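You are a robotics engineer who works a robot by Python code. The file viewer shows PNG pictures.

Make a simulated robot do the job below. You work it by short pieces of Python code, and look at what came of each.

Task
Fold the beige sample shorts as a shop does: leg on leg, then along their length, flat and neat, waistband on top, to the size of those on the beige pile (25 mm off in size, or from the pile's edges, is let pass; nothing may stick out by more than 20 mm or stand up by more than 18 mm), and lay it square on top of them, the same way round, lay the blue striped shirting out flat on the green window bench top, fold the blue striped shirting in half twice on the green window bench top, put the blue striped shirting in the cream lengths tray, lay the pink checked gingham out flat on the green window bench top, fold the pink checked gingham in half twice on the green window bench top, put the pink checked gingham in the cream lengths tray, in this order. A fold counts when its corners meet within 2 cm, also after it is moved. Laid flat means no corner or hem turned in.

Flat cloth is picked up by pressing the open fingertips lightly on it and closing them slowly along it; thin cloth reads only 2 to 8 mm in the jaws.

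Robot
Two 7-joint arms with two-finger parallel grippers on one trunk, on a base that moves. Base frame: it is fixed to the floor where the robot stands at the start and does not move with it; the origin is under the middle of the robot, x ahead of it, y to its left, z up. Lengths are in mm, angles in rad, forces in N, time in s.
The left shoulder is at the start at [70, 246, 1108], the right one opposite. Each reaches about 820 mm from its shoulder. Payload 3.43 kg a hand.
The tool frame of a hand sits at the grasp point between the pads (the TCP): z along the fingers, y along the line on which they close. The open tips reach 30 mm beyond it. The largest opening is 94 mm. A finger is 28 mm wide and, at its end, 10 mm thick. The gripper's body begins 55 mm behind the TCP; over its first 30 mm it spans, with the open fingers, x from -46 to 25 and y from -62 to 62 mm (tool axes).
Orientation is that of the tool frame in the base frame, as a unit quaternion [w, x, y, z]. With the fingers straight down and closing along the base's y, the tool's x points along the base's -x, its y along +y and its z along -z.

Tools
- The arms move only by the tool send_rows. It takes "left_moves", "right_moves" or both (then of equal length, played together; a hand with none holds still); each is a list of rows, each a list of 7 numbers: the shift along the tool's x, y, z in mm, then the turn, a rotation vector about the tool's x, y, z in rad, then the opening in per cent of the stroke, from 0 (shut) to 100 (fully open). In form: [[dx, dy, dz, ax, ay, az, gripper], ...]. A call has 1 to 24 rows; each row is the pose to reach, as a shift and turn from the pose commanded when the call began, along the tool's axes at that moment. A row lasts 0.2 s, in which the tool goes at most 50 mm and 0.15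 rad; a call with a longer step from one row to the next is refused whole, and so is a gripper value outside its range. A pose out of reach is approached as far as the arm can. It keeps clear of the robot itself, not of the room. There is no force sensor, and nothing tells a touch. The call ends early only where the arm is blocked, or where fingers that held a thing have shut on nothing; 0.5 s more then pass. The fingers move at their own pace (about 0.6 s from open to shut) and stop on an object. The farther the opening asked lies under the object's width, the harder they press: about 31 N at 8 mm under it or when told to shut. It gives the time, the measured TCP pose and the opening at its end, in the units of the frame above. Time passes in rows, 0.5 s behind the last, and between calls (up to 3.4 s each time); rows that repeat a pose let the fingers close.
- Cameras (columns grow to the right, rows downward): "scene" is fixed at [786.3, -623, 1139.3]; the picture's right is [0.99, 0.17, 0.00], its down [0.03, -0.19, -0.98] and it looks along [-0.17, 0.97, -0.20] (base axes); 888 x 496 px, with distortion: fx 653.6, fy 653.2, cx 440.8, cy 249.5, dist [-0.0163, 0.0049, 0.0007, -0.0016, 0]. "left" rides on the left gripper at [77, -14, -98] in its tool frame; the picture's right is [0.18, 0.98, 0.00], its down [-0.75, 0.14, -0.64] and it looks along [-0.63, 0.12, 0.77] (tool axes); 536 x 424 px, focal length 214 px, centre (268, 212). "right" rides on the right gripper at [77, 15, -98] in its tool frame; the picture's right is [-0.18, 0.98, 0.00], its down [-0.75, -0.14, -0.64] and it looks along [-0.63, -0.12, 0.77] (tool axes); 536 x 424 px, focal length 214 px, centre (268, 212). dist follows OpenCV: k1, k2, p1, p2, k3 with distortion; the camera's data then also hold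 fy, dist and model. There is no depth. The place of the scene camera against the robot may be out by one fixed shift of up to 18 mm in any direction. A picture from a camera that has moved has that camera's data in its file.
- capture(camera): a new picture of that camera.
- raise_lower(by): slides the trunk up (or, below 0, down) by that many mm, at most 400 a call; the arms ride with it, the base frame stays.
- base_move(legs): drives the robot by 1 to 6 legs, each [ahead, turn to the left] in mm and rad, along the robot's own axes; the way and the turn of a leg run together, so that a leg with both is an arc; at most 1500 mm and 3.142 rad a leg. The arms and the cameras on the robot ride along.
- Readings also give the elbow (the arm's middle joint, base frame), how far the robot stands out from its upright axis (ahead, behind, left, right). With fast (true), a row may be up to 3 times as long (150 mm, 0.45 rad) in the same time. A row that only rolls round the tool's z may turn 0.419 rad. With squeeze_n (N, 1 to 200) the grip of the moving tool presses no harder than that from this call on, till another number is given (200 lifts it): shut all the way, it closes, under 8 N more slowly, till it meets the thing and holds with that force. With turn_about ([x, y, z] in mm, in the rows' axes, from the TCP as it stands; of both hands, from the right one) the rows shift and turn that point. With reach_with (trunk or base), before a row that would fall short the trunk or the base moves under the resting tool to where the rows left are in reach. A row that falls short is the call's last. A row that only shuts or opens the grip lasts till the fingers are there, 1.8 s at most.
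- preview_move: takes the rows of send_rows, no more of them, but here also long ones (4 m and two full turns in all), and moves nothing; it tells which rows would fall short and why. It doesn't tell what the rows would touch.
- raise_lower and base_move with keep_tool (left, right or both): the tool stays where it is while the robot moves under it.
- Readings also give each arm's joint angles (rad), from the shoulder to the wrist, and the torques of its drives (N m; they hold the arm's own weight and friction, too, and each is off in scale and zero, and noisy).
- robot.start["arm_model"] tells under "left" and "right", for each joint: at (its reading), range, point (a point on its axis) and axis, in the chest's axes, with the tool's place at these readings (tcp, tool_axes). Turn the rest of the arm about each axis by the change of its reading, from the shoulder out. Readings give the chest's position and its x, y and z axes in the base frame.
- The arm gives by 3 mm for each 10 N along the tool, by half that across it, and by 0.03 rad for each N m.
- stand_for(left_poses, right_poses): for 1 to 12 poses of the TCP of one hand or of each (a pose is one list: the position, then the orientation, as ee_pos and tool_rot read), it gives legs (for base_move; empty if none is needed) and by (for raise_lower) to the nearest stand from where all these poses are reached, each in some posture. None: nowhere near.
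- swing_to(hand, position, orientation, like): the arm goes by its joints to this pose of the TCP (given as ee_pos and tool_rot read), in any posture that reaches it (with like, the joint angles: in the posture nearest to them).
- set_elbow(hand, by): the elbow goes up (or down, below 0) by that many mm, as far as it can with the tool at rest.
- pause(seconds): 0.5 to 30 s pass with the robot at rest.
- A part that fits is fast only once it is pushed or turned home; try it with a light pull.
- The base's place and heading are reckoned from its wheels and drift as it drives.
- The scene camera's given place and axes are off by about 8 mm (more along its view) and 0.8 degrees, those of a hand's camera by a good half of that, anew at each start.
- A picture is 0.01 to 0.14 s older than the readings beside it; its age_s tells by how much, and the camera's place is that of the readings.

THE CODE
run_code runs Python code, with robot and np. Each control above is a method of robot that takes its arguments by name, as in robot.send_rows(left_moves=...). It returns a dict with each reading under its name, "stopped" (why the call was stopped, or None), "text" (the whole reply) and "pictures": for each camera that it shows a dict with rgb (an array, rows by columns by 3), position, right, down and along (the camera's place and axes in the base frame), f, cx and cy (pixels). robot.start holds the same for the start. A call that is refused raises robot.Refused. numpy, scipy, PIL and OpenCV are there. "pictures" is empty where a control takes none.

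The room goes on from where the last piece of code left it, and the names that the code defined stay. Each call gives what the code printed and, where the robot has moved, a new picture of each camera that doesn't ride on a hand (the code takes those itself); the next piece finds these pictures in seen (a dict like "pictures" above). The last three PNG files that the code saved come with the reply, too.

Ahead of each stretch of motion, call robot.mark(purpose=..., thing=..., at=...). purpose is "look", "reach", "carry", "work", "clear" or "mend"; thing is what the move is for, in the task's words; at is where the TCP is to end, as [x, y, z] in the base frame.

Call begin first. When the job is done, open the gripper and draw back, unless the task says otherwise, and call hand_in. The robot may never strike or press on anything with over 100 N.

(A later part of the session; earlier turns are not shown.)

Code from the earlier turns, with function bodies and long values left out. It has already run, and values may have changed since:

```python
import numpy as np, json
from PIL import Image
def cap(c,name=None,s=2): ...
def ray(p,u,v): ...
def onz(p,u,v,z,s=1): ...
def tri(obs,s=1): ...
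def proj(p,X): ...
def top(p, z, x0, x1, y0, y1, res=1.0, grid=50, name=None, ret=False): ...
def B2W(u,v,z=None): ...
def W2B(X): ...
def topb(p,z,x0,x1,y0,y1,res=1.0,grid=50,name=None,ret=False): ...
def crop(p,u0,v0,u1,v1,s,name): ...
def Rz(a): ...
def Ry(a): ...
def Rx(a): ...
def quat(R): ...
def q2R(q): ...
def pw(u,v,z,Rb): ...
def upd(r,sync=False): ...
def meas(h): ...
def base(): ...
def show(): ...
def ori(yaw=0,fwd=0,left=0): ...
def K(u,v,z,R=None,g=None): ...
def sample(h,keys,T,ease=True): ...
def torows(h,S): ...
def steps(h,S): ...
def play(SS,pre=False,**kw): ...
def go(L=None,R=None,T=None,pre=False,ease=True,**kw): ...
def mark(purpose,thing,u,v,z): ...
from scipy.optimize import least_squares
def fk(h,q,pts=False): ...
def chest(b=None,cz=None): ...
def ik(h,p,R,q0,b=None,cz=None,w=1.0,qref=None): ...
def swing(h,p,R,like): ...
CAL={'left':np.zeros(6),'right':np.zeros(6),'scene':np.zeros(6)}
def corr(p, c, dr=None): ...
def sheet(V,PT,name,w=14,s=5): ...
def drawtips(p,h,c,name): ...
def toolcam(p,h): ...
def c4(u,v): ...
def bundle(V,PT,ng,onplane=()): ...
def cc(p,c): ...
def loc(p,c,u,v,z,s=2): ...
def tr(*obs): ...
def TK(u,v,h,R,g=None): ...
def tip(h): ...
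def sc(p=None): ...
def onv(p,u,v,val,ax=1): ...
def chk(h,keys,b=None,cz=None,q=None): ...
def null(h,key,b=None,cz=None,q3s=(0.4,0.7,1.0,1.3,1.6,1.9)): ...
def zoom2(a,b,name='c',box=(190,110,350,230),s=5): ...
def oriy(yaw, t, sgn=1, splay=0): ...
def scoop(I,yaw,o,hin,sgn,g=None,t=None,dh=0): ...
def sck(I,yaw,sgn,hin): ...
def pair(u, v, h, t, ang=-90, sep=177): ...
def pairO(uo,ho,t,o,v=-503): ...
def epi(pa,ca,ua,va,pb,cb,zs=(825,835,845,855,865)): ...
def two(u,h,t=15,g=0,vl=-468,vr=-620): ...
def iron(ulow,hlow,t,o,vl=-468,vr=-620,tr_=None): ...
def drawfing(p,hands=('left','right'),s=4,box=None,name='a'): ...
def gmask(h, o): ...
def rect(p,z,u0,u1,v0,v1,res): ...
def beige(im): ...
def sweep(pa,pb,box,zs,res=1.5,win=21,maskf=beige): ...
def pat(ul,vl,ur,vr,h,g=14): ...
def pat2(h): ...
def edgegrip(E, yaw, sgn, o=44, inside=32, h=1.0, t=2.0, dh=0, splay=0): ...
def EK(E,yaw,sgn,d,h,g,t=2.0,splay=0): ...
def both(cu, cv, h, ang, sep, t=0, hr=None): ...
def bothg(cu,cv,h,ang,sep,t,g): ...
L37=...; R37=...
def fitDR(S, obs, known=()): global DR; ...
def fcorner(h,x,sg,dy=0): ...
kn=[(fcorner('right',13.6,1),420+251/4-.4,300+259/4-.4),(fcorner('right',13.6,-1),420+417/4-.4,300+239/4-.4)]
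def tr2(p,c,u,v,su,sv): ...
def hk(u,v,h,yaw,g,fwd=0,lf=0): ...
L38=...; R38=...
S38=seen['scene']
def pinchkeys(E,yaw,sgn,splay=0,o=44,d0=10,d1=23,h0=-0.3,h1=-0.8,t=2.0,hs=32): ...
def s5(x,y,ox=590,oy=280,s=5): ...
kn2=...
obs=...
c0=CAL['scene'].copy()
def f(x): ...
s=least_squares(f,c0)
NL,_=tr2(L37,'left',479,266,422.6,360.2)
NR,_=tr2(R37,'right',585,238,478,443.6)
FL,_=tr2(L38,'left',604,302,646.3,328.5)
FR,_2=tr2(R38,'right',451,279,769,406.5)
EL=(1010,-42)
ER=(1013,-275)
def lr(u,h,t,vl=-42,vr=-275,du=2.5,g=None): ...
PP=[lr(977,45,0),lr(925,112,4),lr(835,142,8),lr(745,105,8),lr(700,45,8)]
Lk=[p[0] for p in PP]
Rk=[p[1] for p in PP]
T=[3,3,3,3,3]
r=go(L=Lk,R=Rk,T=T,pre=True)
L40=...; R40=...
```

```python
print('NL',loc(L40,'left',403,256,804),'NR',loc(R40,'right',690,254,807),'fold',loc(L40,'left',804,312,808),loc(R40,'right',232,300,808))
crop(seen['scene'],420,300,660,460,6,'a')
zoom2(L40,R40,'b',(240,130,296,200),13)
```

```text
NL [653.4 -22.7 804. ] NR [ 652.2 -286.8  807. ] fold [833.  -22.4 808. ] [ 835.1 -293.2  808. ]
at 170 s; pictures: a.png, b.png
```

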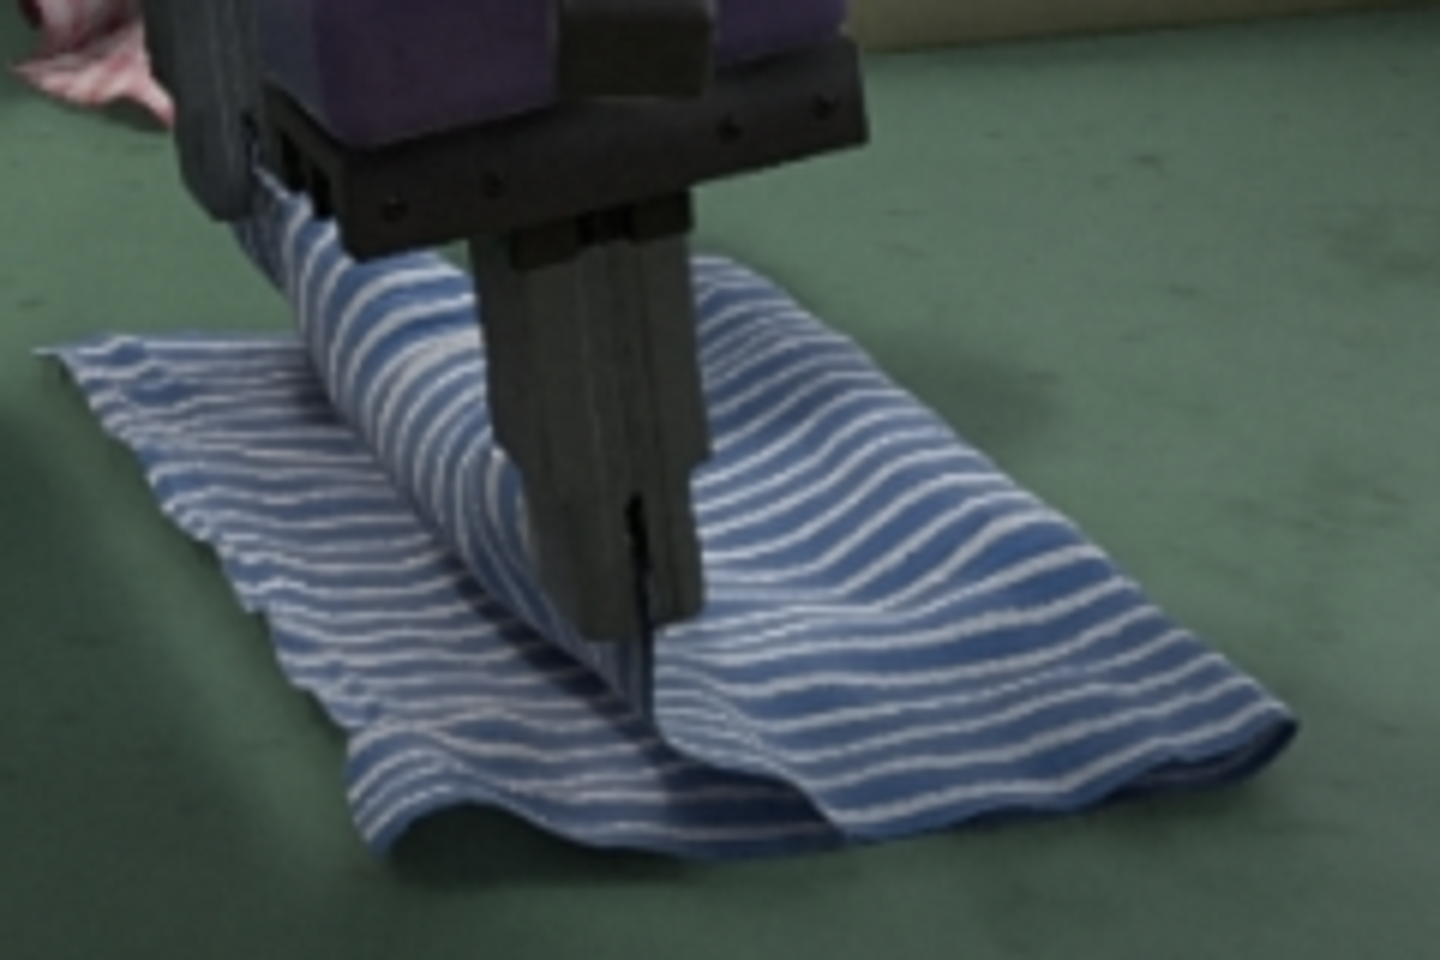

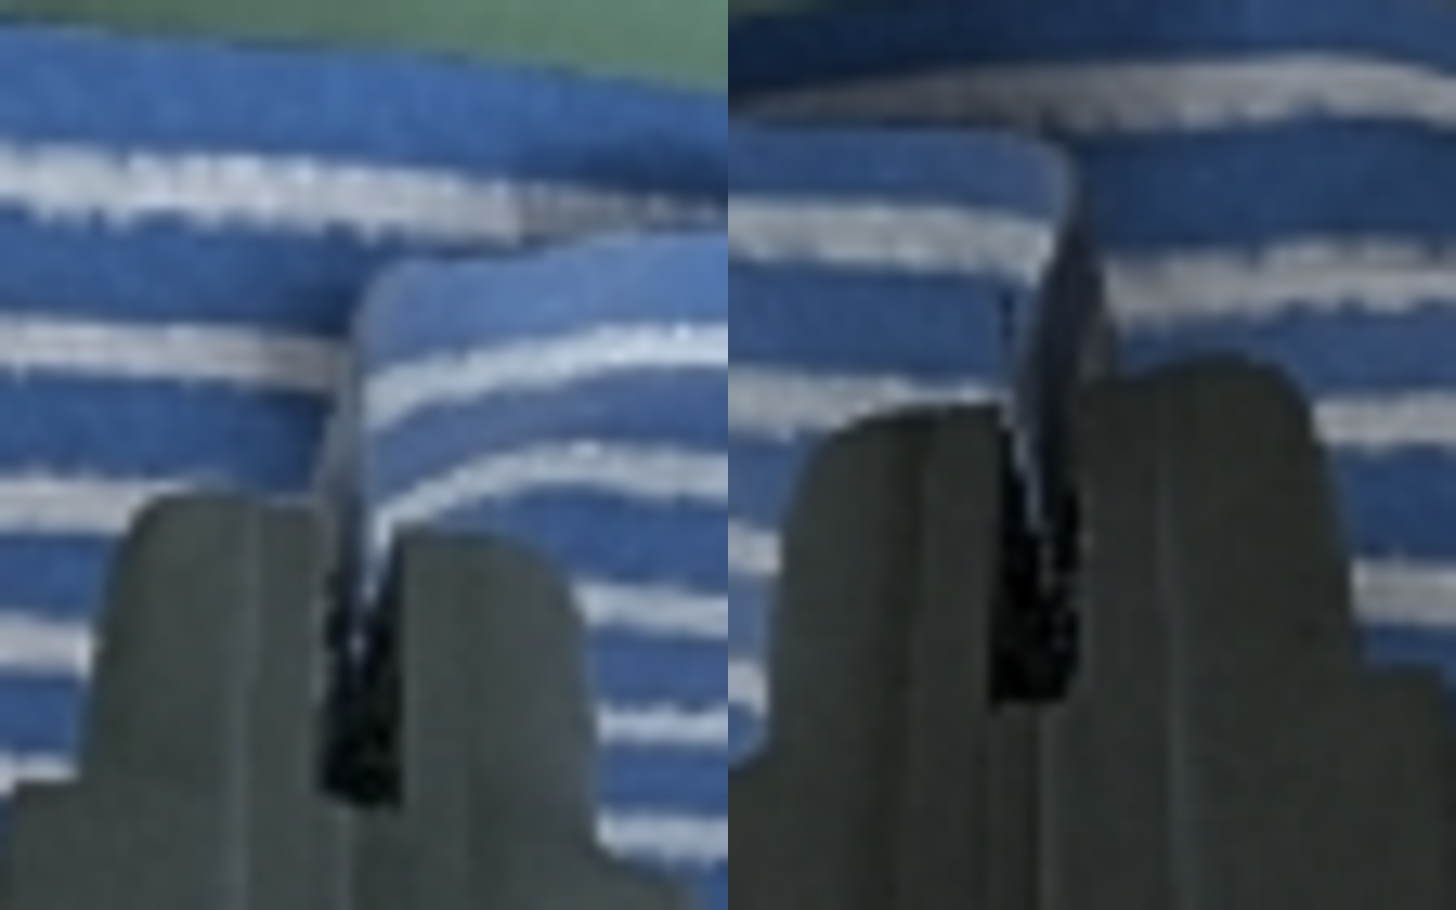

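```python
def lr2(u,h,t,g=None): return lr(u,h,t,-39,-273,1.0,g)
PP=[lr2(686,22,9),lr2(679,6,9)]
Lk=[p[0] for p in PP];Rk=[p[1] for p in PP]
go(L=Lk,R=Rk,T=[2,2])
L41=cap('left');R41=cap('right');zoom2(L41,R41,'b',(200,120,336,220),6)
crop(cap('scene','x'),420,300,660,460,6,'a');Image.open('b.png').save('c.png')
```

```text
rows 4 {'left': [14.275, 0.01], 'right': [14.603, 0.01]}
t 171.1 stopped None base [ 3.465e+02 -1.563e+02 -3.000e-01] chest z 1109.2
left [674.2 -38.7 835.9] err [-0.1  0.3 -0. ] rot err [-0.1 -0.   0. ] open 2.4 q [1.12, 0.89, 1.66, 2.44, -1.48, -1.95, 0.59] elbow [ 602.  294. 1022.]
right [ 674.9 -273.1  836. ] err [-0.4 -0.1  0.1] rot err [ 0.1  0.  -0. ] open 2.2 q [2.4, 0.24, 0.58, 2.42, -1.45, -0.68, 0.46] elbow [ 624. -459. 1303.]
at 171 s; pictures: scene, x.png, a.png, c.png
```

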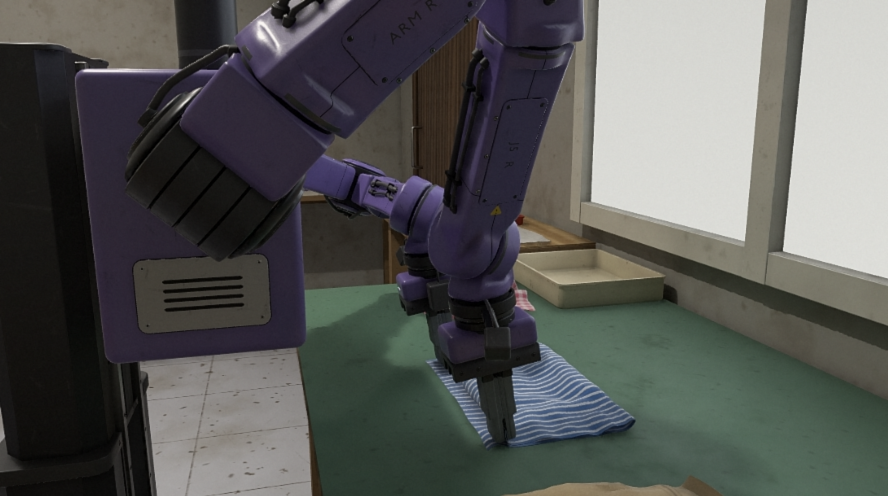

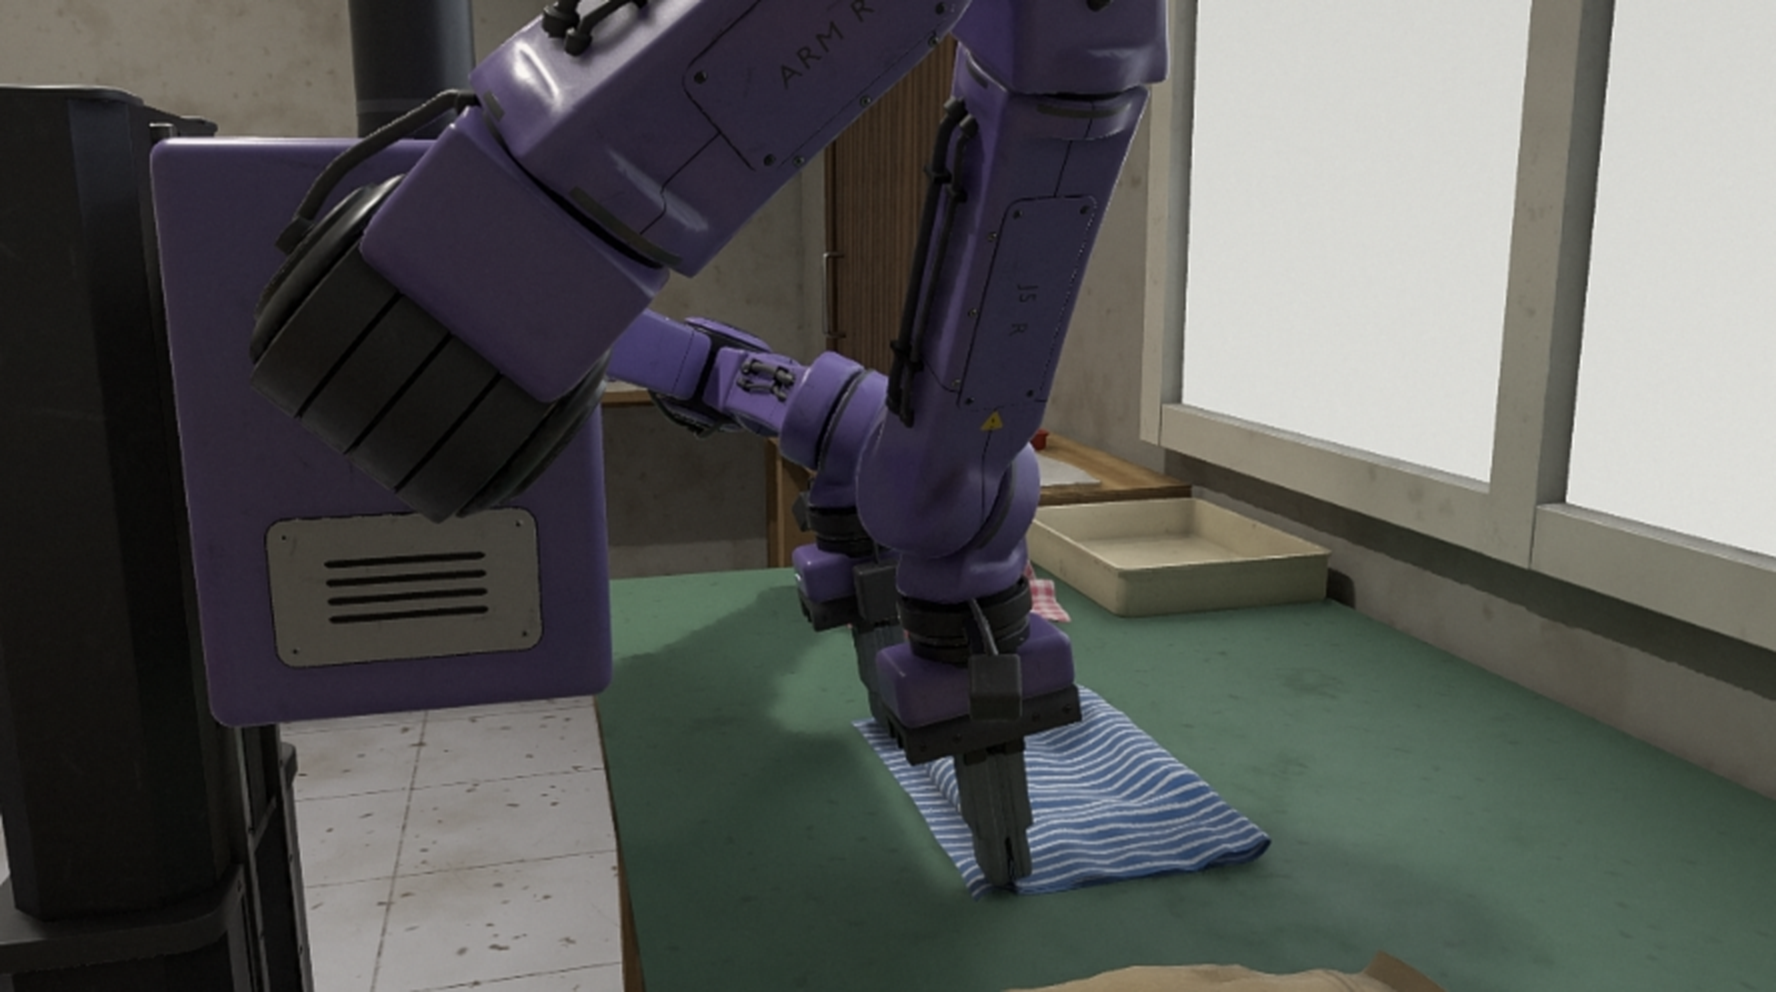

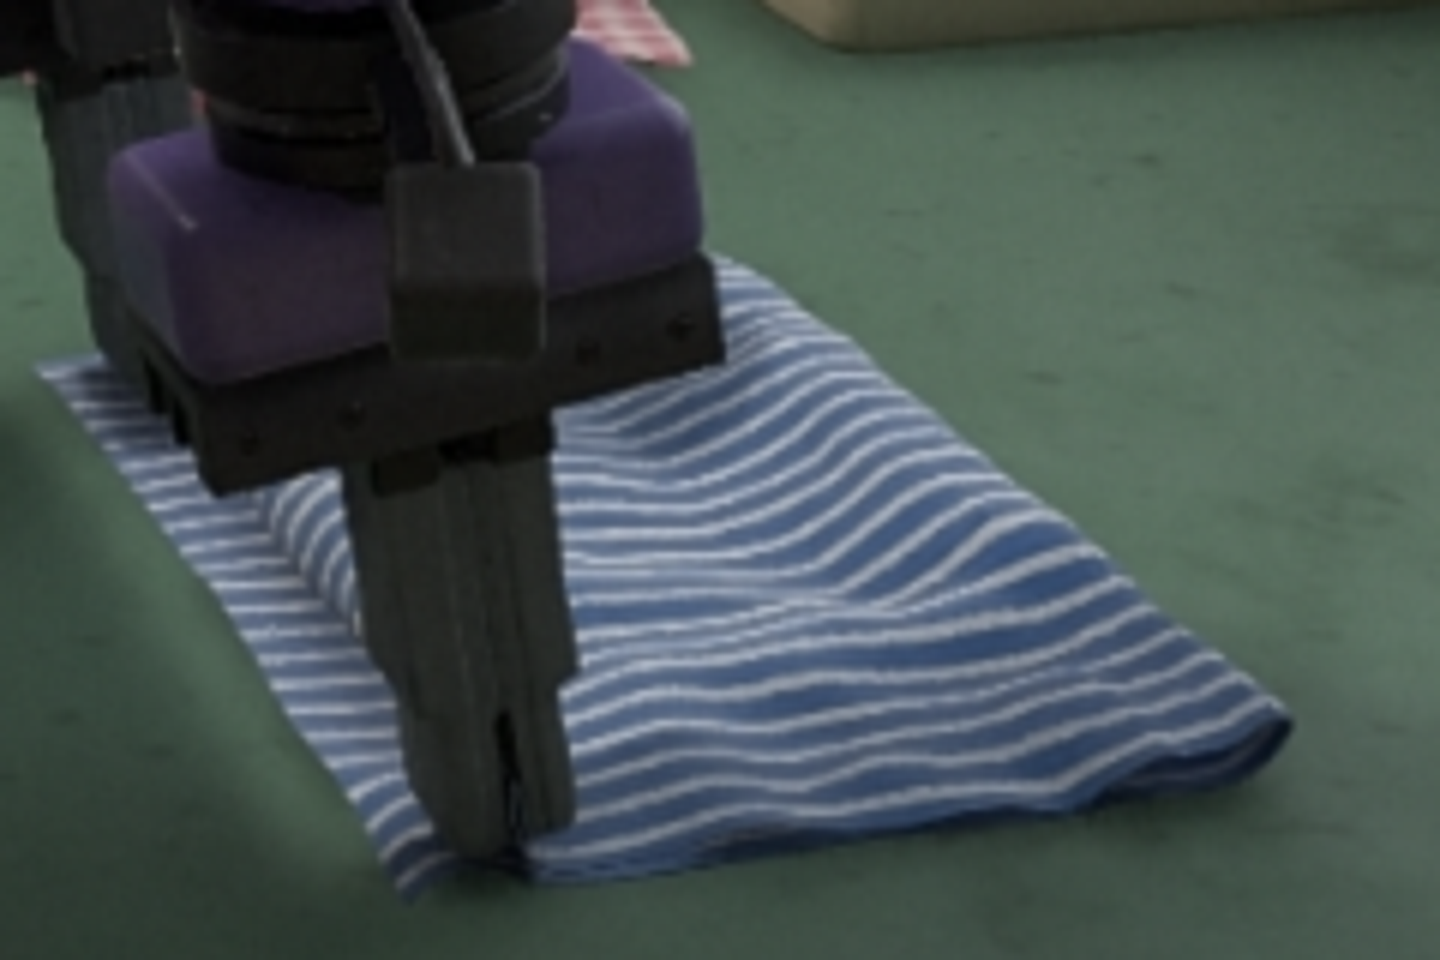

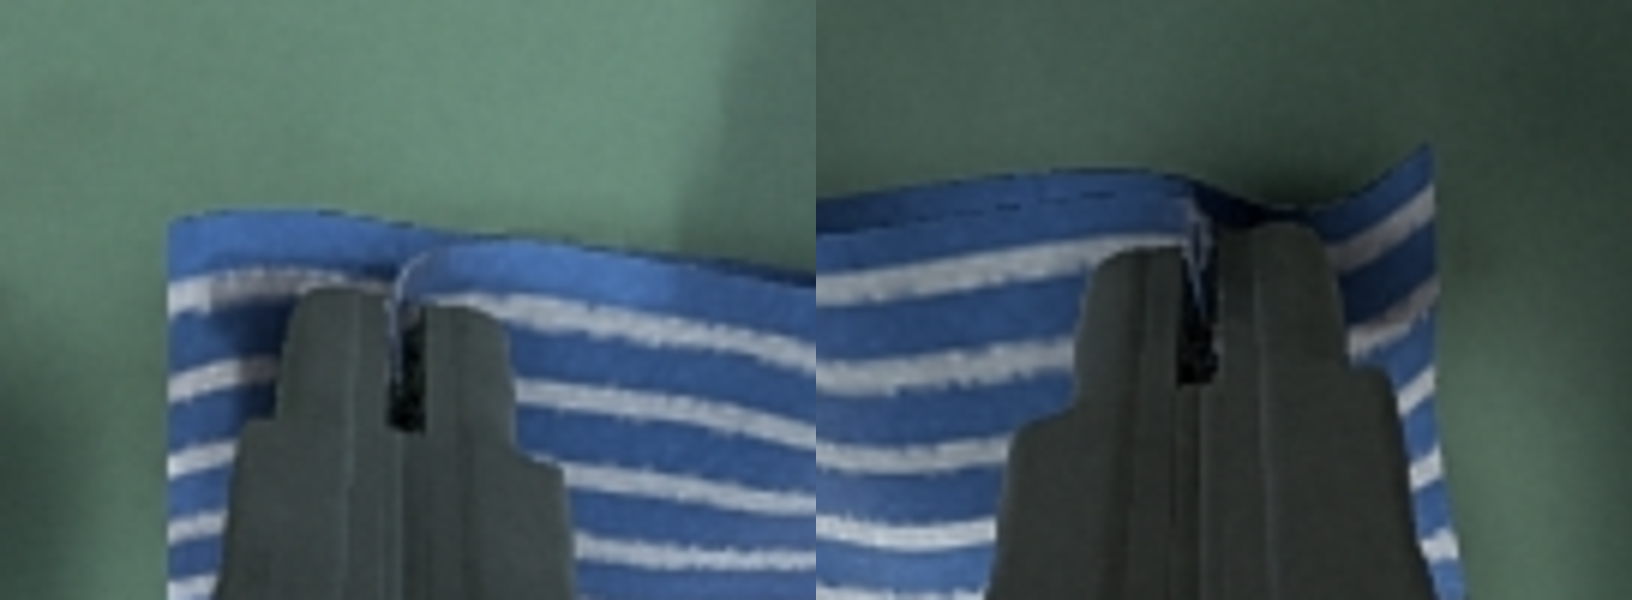

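```python
PP=[lr2(668,6,5,22),lr2(638,5,-1,40),lr2(636,30,-1,44),lr2(690,110,0,44)]
Lk=[p[0] for p in PP];Rk=[p[1] for p in PP];T=[2,3,2,3]
r=go(L=Lk,R=Rk,T=T,pre=True)
if 'short' not in r['text']:
    mark('clear','blue striped shirting',690,-156,940)
    go(L=Lk,R=Rk,T=T)
    S42=cap('scene','x');L42=cap('left');R42=cap('right');crop(S42,400,310,660,460,6,'a')
```

```text
rows 10 {'left': [40.464, 0.043], 'right': [40.464, 0.043]}
every row is in reach
rows 10 {'left': [40.464, 0.043], 'right': [40.464, 0.043]}
t 173.8 stopped None base [ 3.465e+02 -1.563e+02 -3.000e-01] chest z 1109.6
left [690.2 -38.3 940.8] err [0.2 0.7 0.5] rot err [-0.2  0.1  0. ] open 44.3 q [1.42, 0.86, 1.78, 2.33, -0.85, -2.11, 0.62] elbow [ 627.  289. 1085.]
right [ 691.  -272.9  940.8] err [0.  0.1 0.5] rot err [-0.2 -0.1  0. ] open 44.0 q [2.54, 0.52, 0.75, 2.32, -0.71, -1.12, -0.02] elbow [ 579. -531. 1313.]
at 174 s; pictures: scene, left.png, right.png, a.png
```

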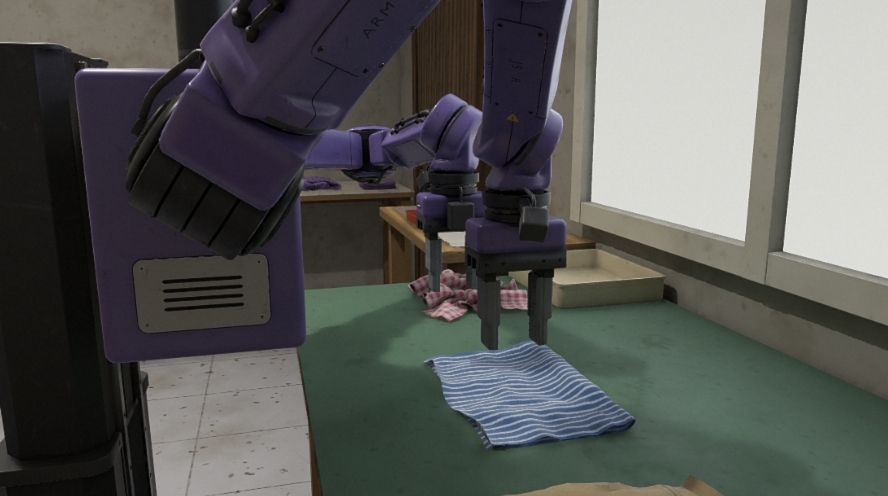

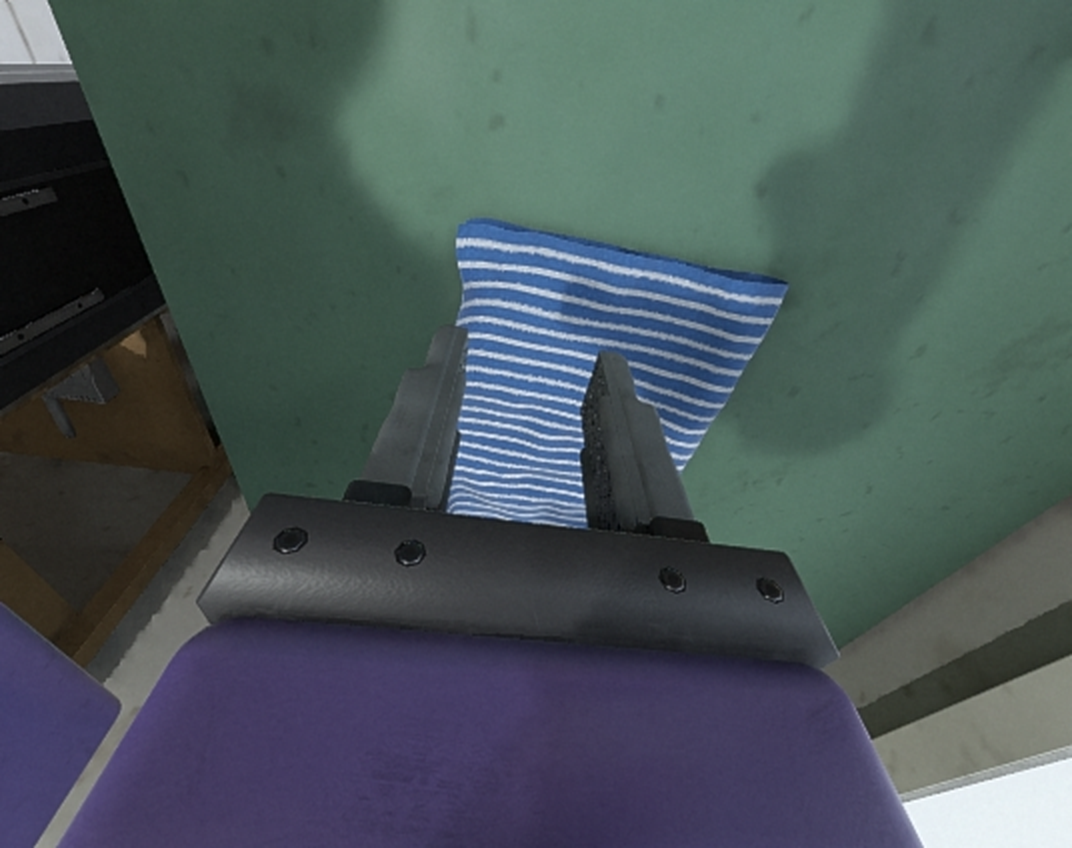

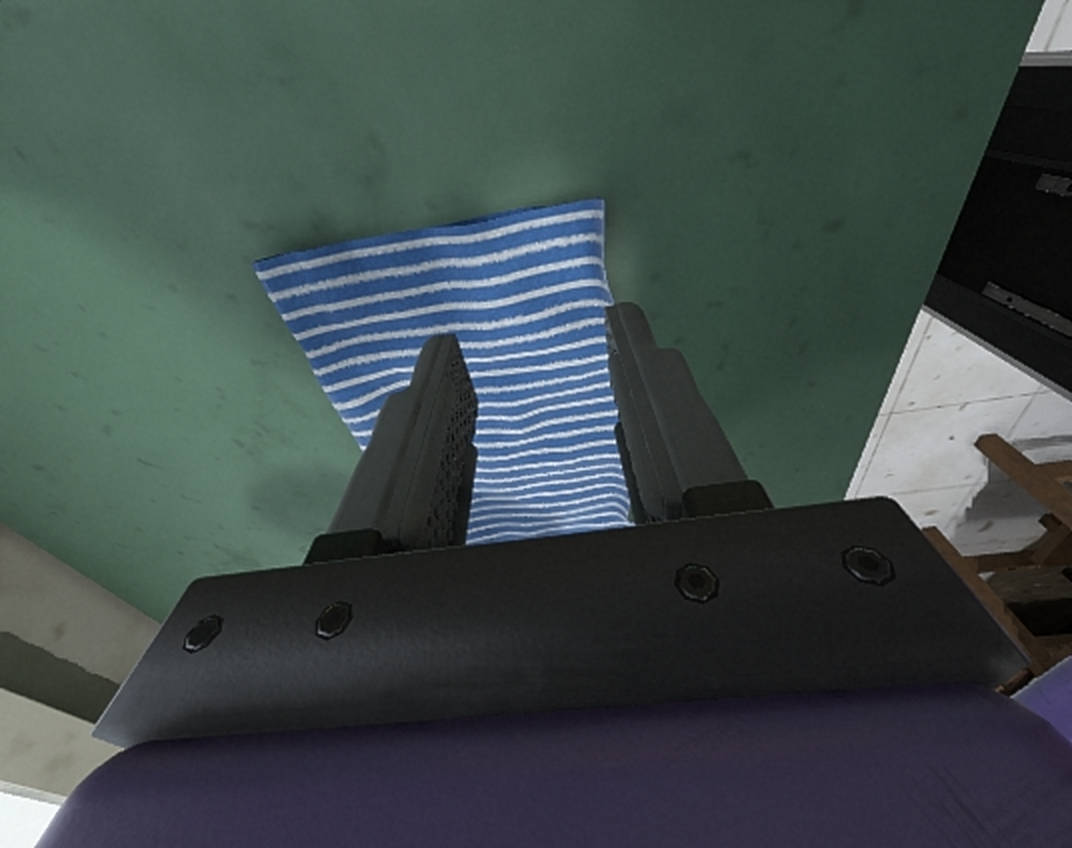

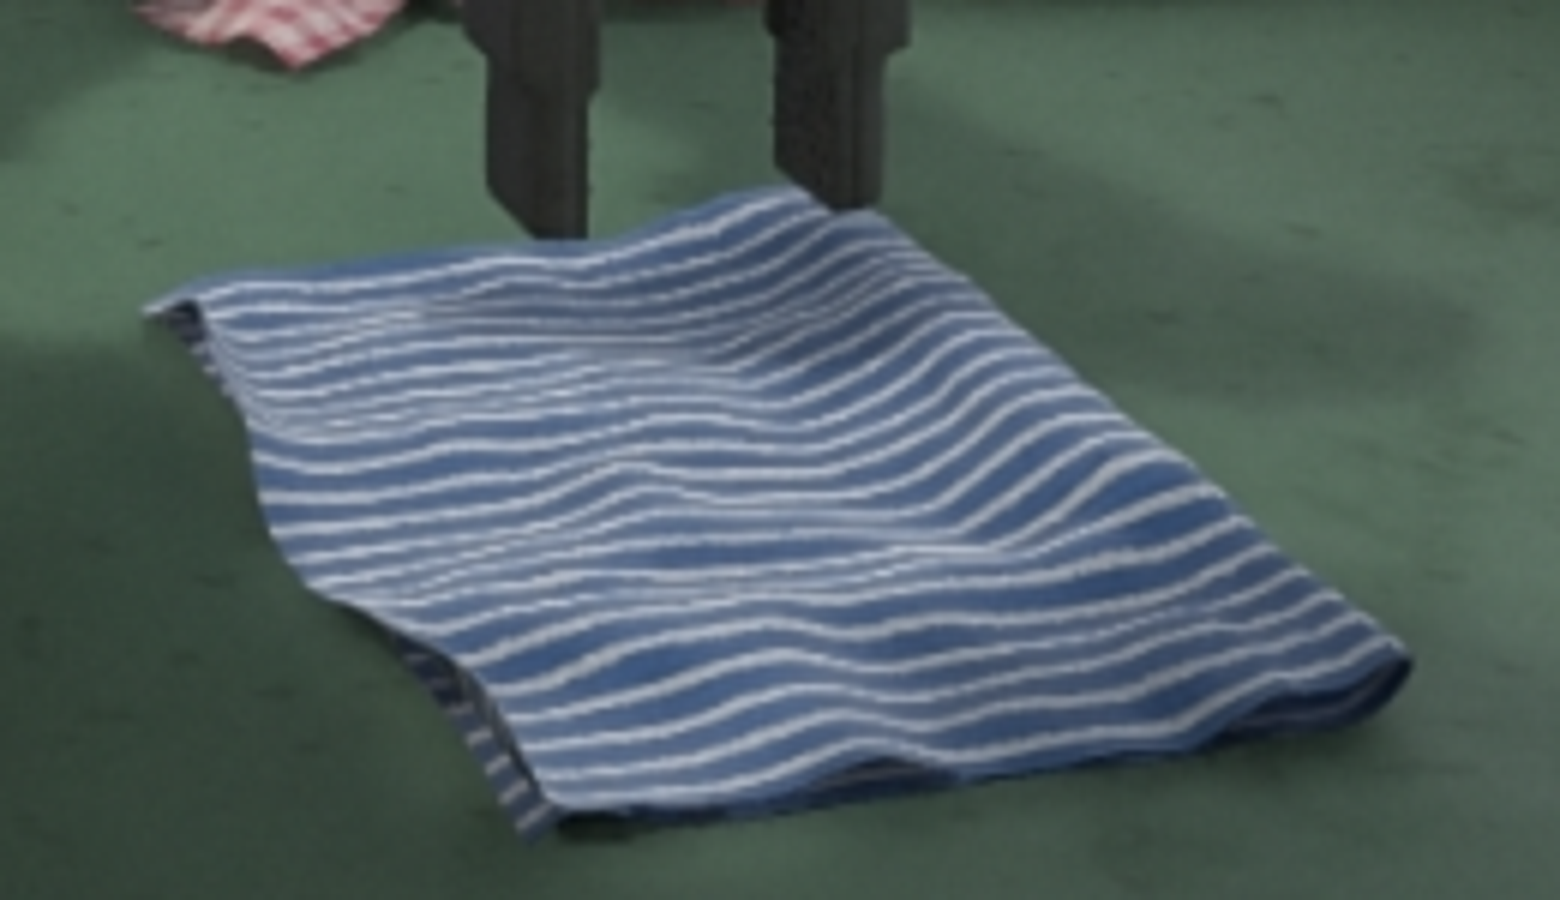

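```python
Sc=sc(S42)
print('NL top',loc(L42,'left',458,226,808),'FL',loc(L42,'left',789,284,812),'NR',loc(R42,'right',604,199,808),'FR',loc(R42,'right',254,263,810),'mid R',loc(R42,'right',450,224,804))
E1=(671,-290);E2=(815,-292)
def f2keys(E,sgn,sp): return [EK(E,0,sgn,10,32,44,2,sp),EK(E,0,sgn,10,0,44,2,sp),EK(E,0,sgn,23,0,0,2,sp),EK(E,0,sgn,130,100,0,-4,sp),EK(E,0,sgn,245,8,0,-12,sp),EK(E,0,sgn,280,8,0,-4,sp)]
Lk=[TK(680,-120,110,ori(-45))]+f2keys(E1,1,3.5);Rk=[TK(800,-285,100,ori(140))]+f2keys(E2,-1,-3.5)
r=go(L=Lk,R=Rk,T=[4,5,1,1,4,4,2],pre=True)
```

```text
NL top [649.5 -25.2 808. ] FL [830.2 -20.2 812. ] NR [ 655.9 -289.8  808. ] FR [ 831.5 -292.8  810. ] mid R [ 730.5 -291.4  804. ]
rows 21 {'left': [46.221, 0.222], 'right': [46.221, 0.248]}
every row is in reach
at 174 s; pictures: scene
```

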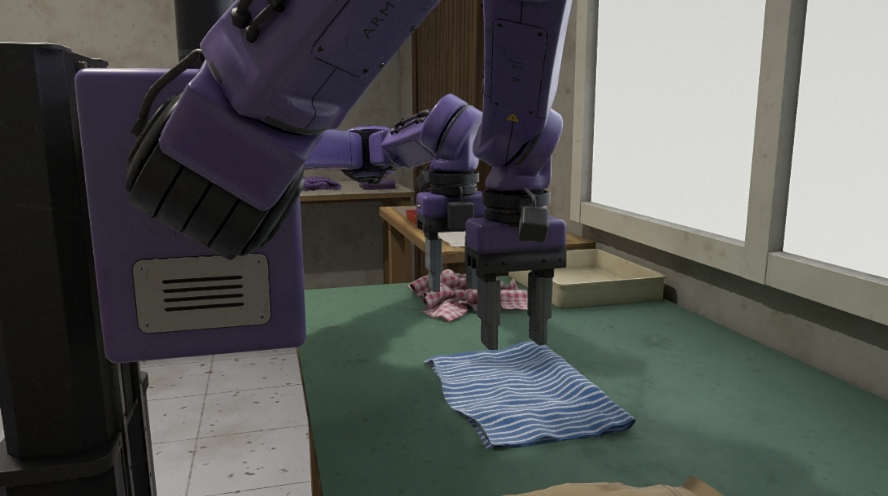

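```python
E1=(671,-290.5);E2=(814,-292.5)
Lk=[TK(676,-135,105,ori(-42)),EK(E1,0,1,10,40,44,2,3.5),EK(E1,0,1,10,24,44,2,3.5)]
Rk=[TK(800,-285,95,ori(138)),EK(E2,0,-1,10,40,44,2,-3.5),EK(E2,0,-1,10,24,44,2,-3.5)]
T=[7,7,1]
r=go(L=Lk,R=Rk,T=T,pre=True)
if 'short' not in r['text']:
    mark('reach','blue striped shirting',742,-280,830)
    go(L=Lk,R=Rk,T=T)
    L43=cap('left');R43=cap('right')
```

```text
rows 15 {'left': [29.254, 0.139], 'right': [20.18, 0.139]}
every row is in reach
rows 15 {'left': [29.254, 0.139], 'right': [20.18, 0.139]}
t 177.3 stopped None base [ 3.465e+02 -1.563e+02 -3.000e-01] chest z 1110.0
left [ 669.5 -282.1  854.2] err [ 0.3 -0.5 -0. ] rot err [ 0.2 -0.  -0.2] open 44.3 q [1.61, -0.08, 1.36, 1.72, -1.11, -1.69, 2.32] elbow [ 702.   37. 1114.]
right [ 815.3 -283.8  854.4] err [-0.5 -0.3  0.2] rot err [-0.   0.2 -0. ] open 44.0 q [1.89, 0.61, 1.01, 1.81, -0.92, -1.37, -1.7] elbow [ 658. -549. 1174.]
at 177 s; pictures: scene, left.png, right.png
```

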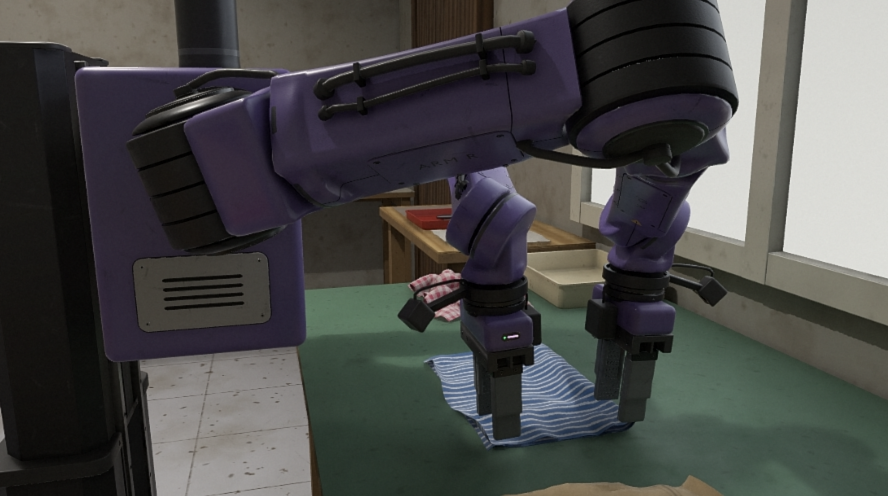

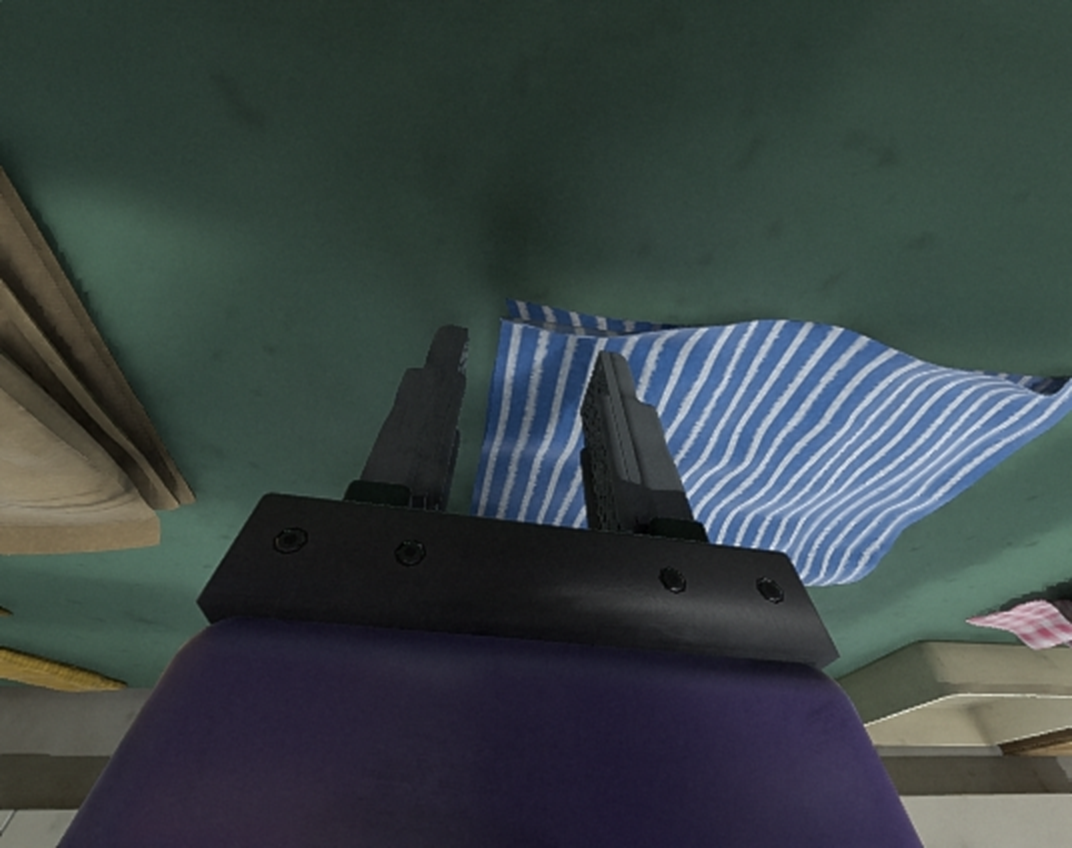

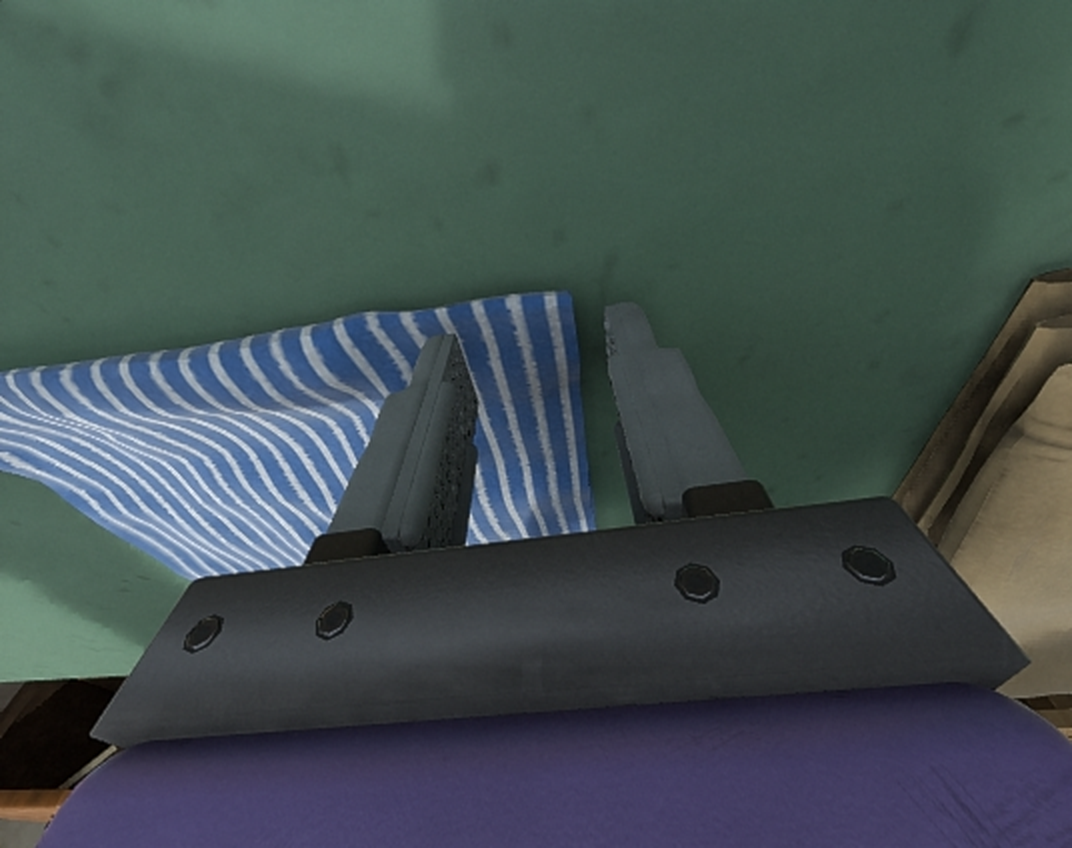

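```python
def pk(E,yaw,sgn,splay=0,o=44,d0=10,d1=26,h0=0.3,h1=-0.2,t=2.0):
    return [EK(E,yaw,sgn,d0,8,o,t,splay),EK(E,yaw,sgn,d0,h0,o,t,splay),EK(E,yaw,sgn,d0+2,h0,o,t,splay),EK(E,yaw,sgn,d1-1.5,h1,4,t,splay),EK(E,yaw,sgn,d1,h1+.8,0,t,splay)]
mark('work','blue striped shirting',742,-50,835)
go(L=pk(E1,0,1,3.5),R=pk(E2,0,-1,-3.5),T=[2,2,1,6,1],ease=False)
L44=cap('left');R44=cap('right');zoom2(L44,R44)
```

```text
rows 12 {'left': [8.0, 0.0], 'right': [8.0, 0.0]}
t 180.1 stopped None base [ 3.465e+02 -1.563e+02 -3.000e-01] chest z 1103.4
left [ 669.6 -266.2  832.4] err [ 0.4 -0.7  1.6] rot err [-0.1 -0.2  0.1] open 2.7 q [1.6, -0.03, 1.32, 1.77, -1.16, -1.64, 2.31] elbow [ 705.   50. 1105.]
right [ 815.1 -268.   832.6] err [-0.8 -0.4  1.8] rot err [-0.1 -0.3 -0. ] open 1.9 q [1.86, 0.55, 1.0, 1.78, -0.96, -1.32, -1.69] elbow [ 666. -535. 1162.]
at 180 s; pictures: scene, left.png, right.png, c.png
```

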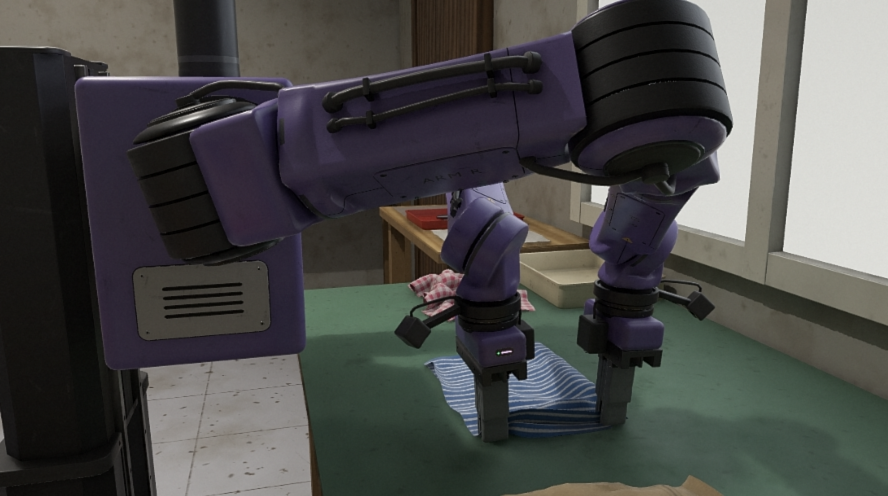

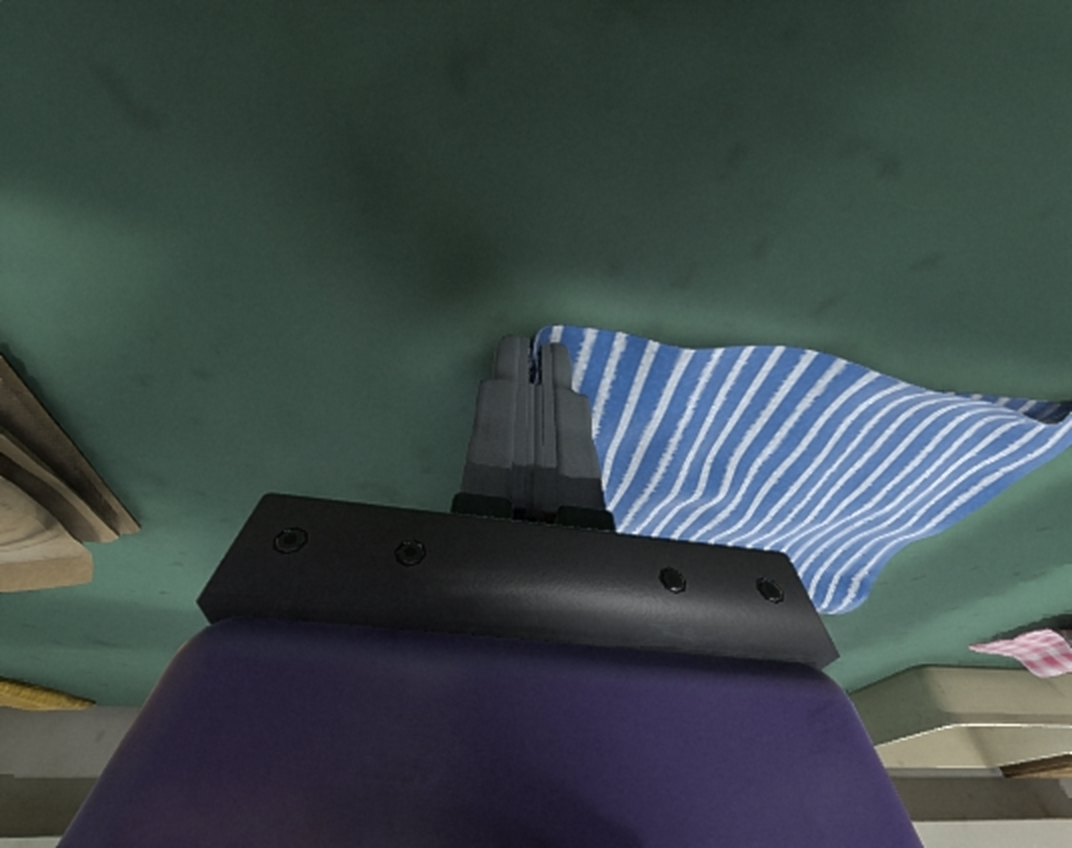

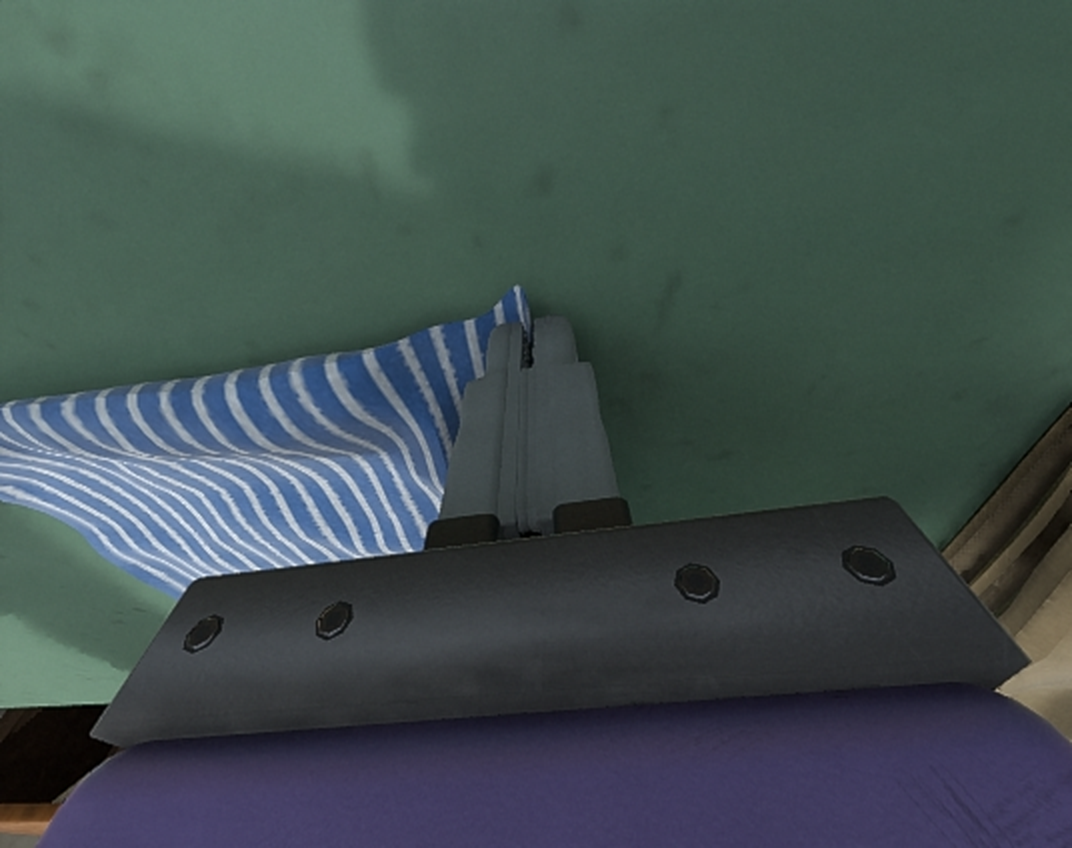

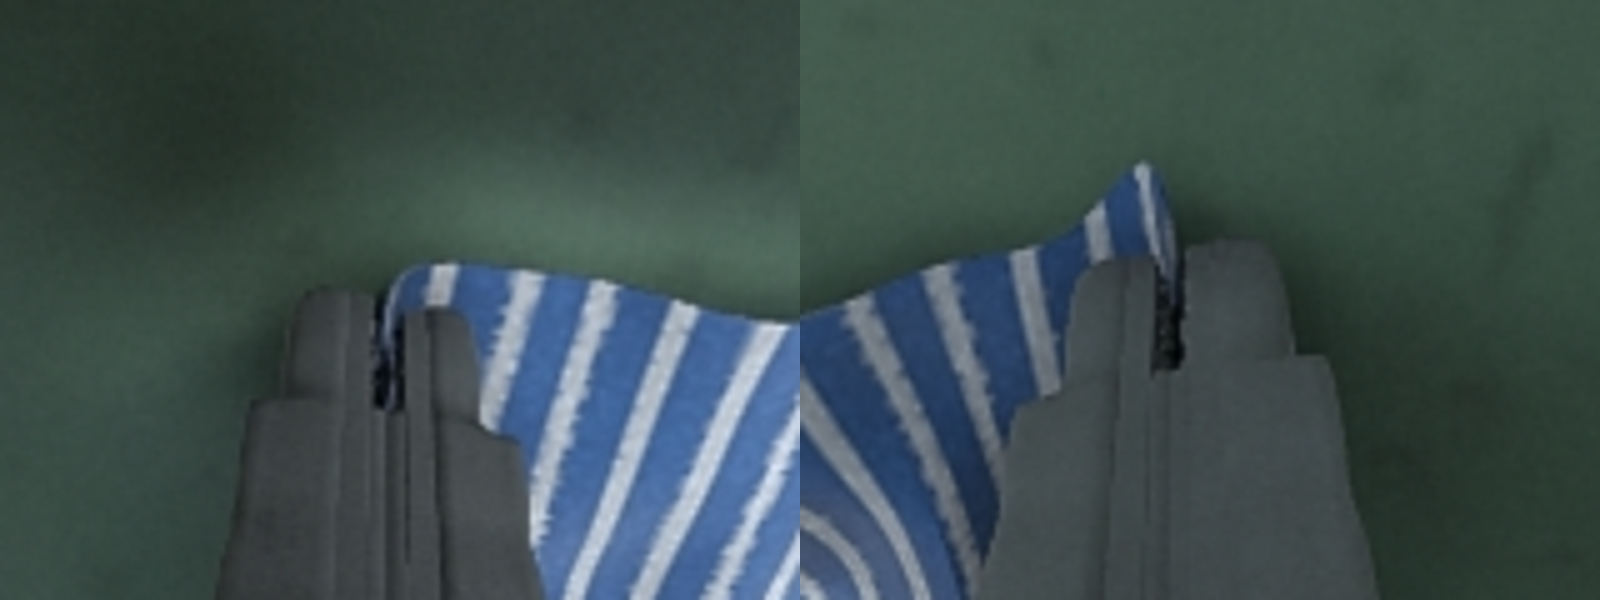

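```python
def tn(v,h,t,g=None,ul=671,ur=814,dv=0): return TK(ul,v,h,oriy(0,t,1,3.5),g),TK(ur,v+dv,h,oriy(0,t,-1,-3.5),g)
PP=[tn(-258,35,2),tn(-220,85,0),tn(-155,103,-5),tn(-95,78,-10),tn(-62,38,-14)]
Lk=[p[0] for p in PP];Rk=[p[1] for p in PP];T=[3,2,3,2,3]
r=go(L=Lk,R=Rk,T=T,pre=True)
if 'short' not in r['text']:
    go(L=Lk,R=Rk,T=T)
    S45=cap('scene','x');L45=cap('left');R45=cap('right');crop(S45,400,280,660,430,6,'a')
```

```text
rows 13 {'left': [34.827, 0.045], 'right': [34.827, 0.045]}
every row is in reach
rows 13 {'left': [34.827, 0.045], 'right': [34.827, 0.045]}
t 183.6 stopped None base [ 3.465e+02 -1.563e+02 -3.000e-01] chest z 1103.2
left [668.9 -54.6 867. ] err [-0.3  0.1 -0.4] rot err [-0.   0.1  0. ] open 2.7 q [1.51, 1.02, 1.43, 2.47, -1.36, -1.46, 1.9] elbow [ 594.  319. 1088.]
right [815.6 -54.2 867.2] err [-0.2  0.5 -0.2] rot err [ 0.  -0.1 -0.2] open 1.9 q [1.84, -0.32, 1.01, 1.02, -0.49, -1.74, -1.44] elbow [ 675. -289. 1158.]
at 184 s; pictures: scene, left.png, right.png, a.png
```

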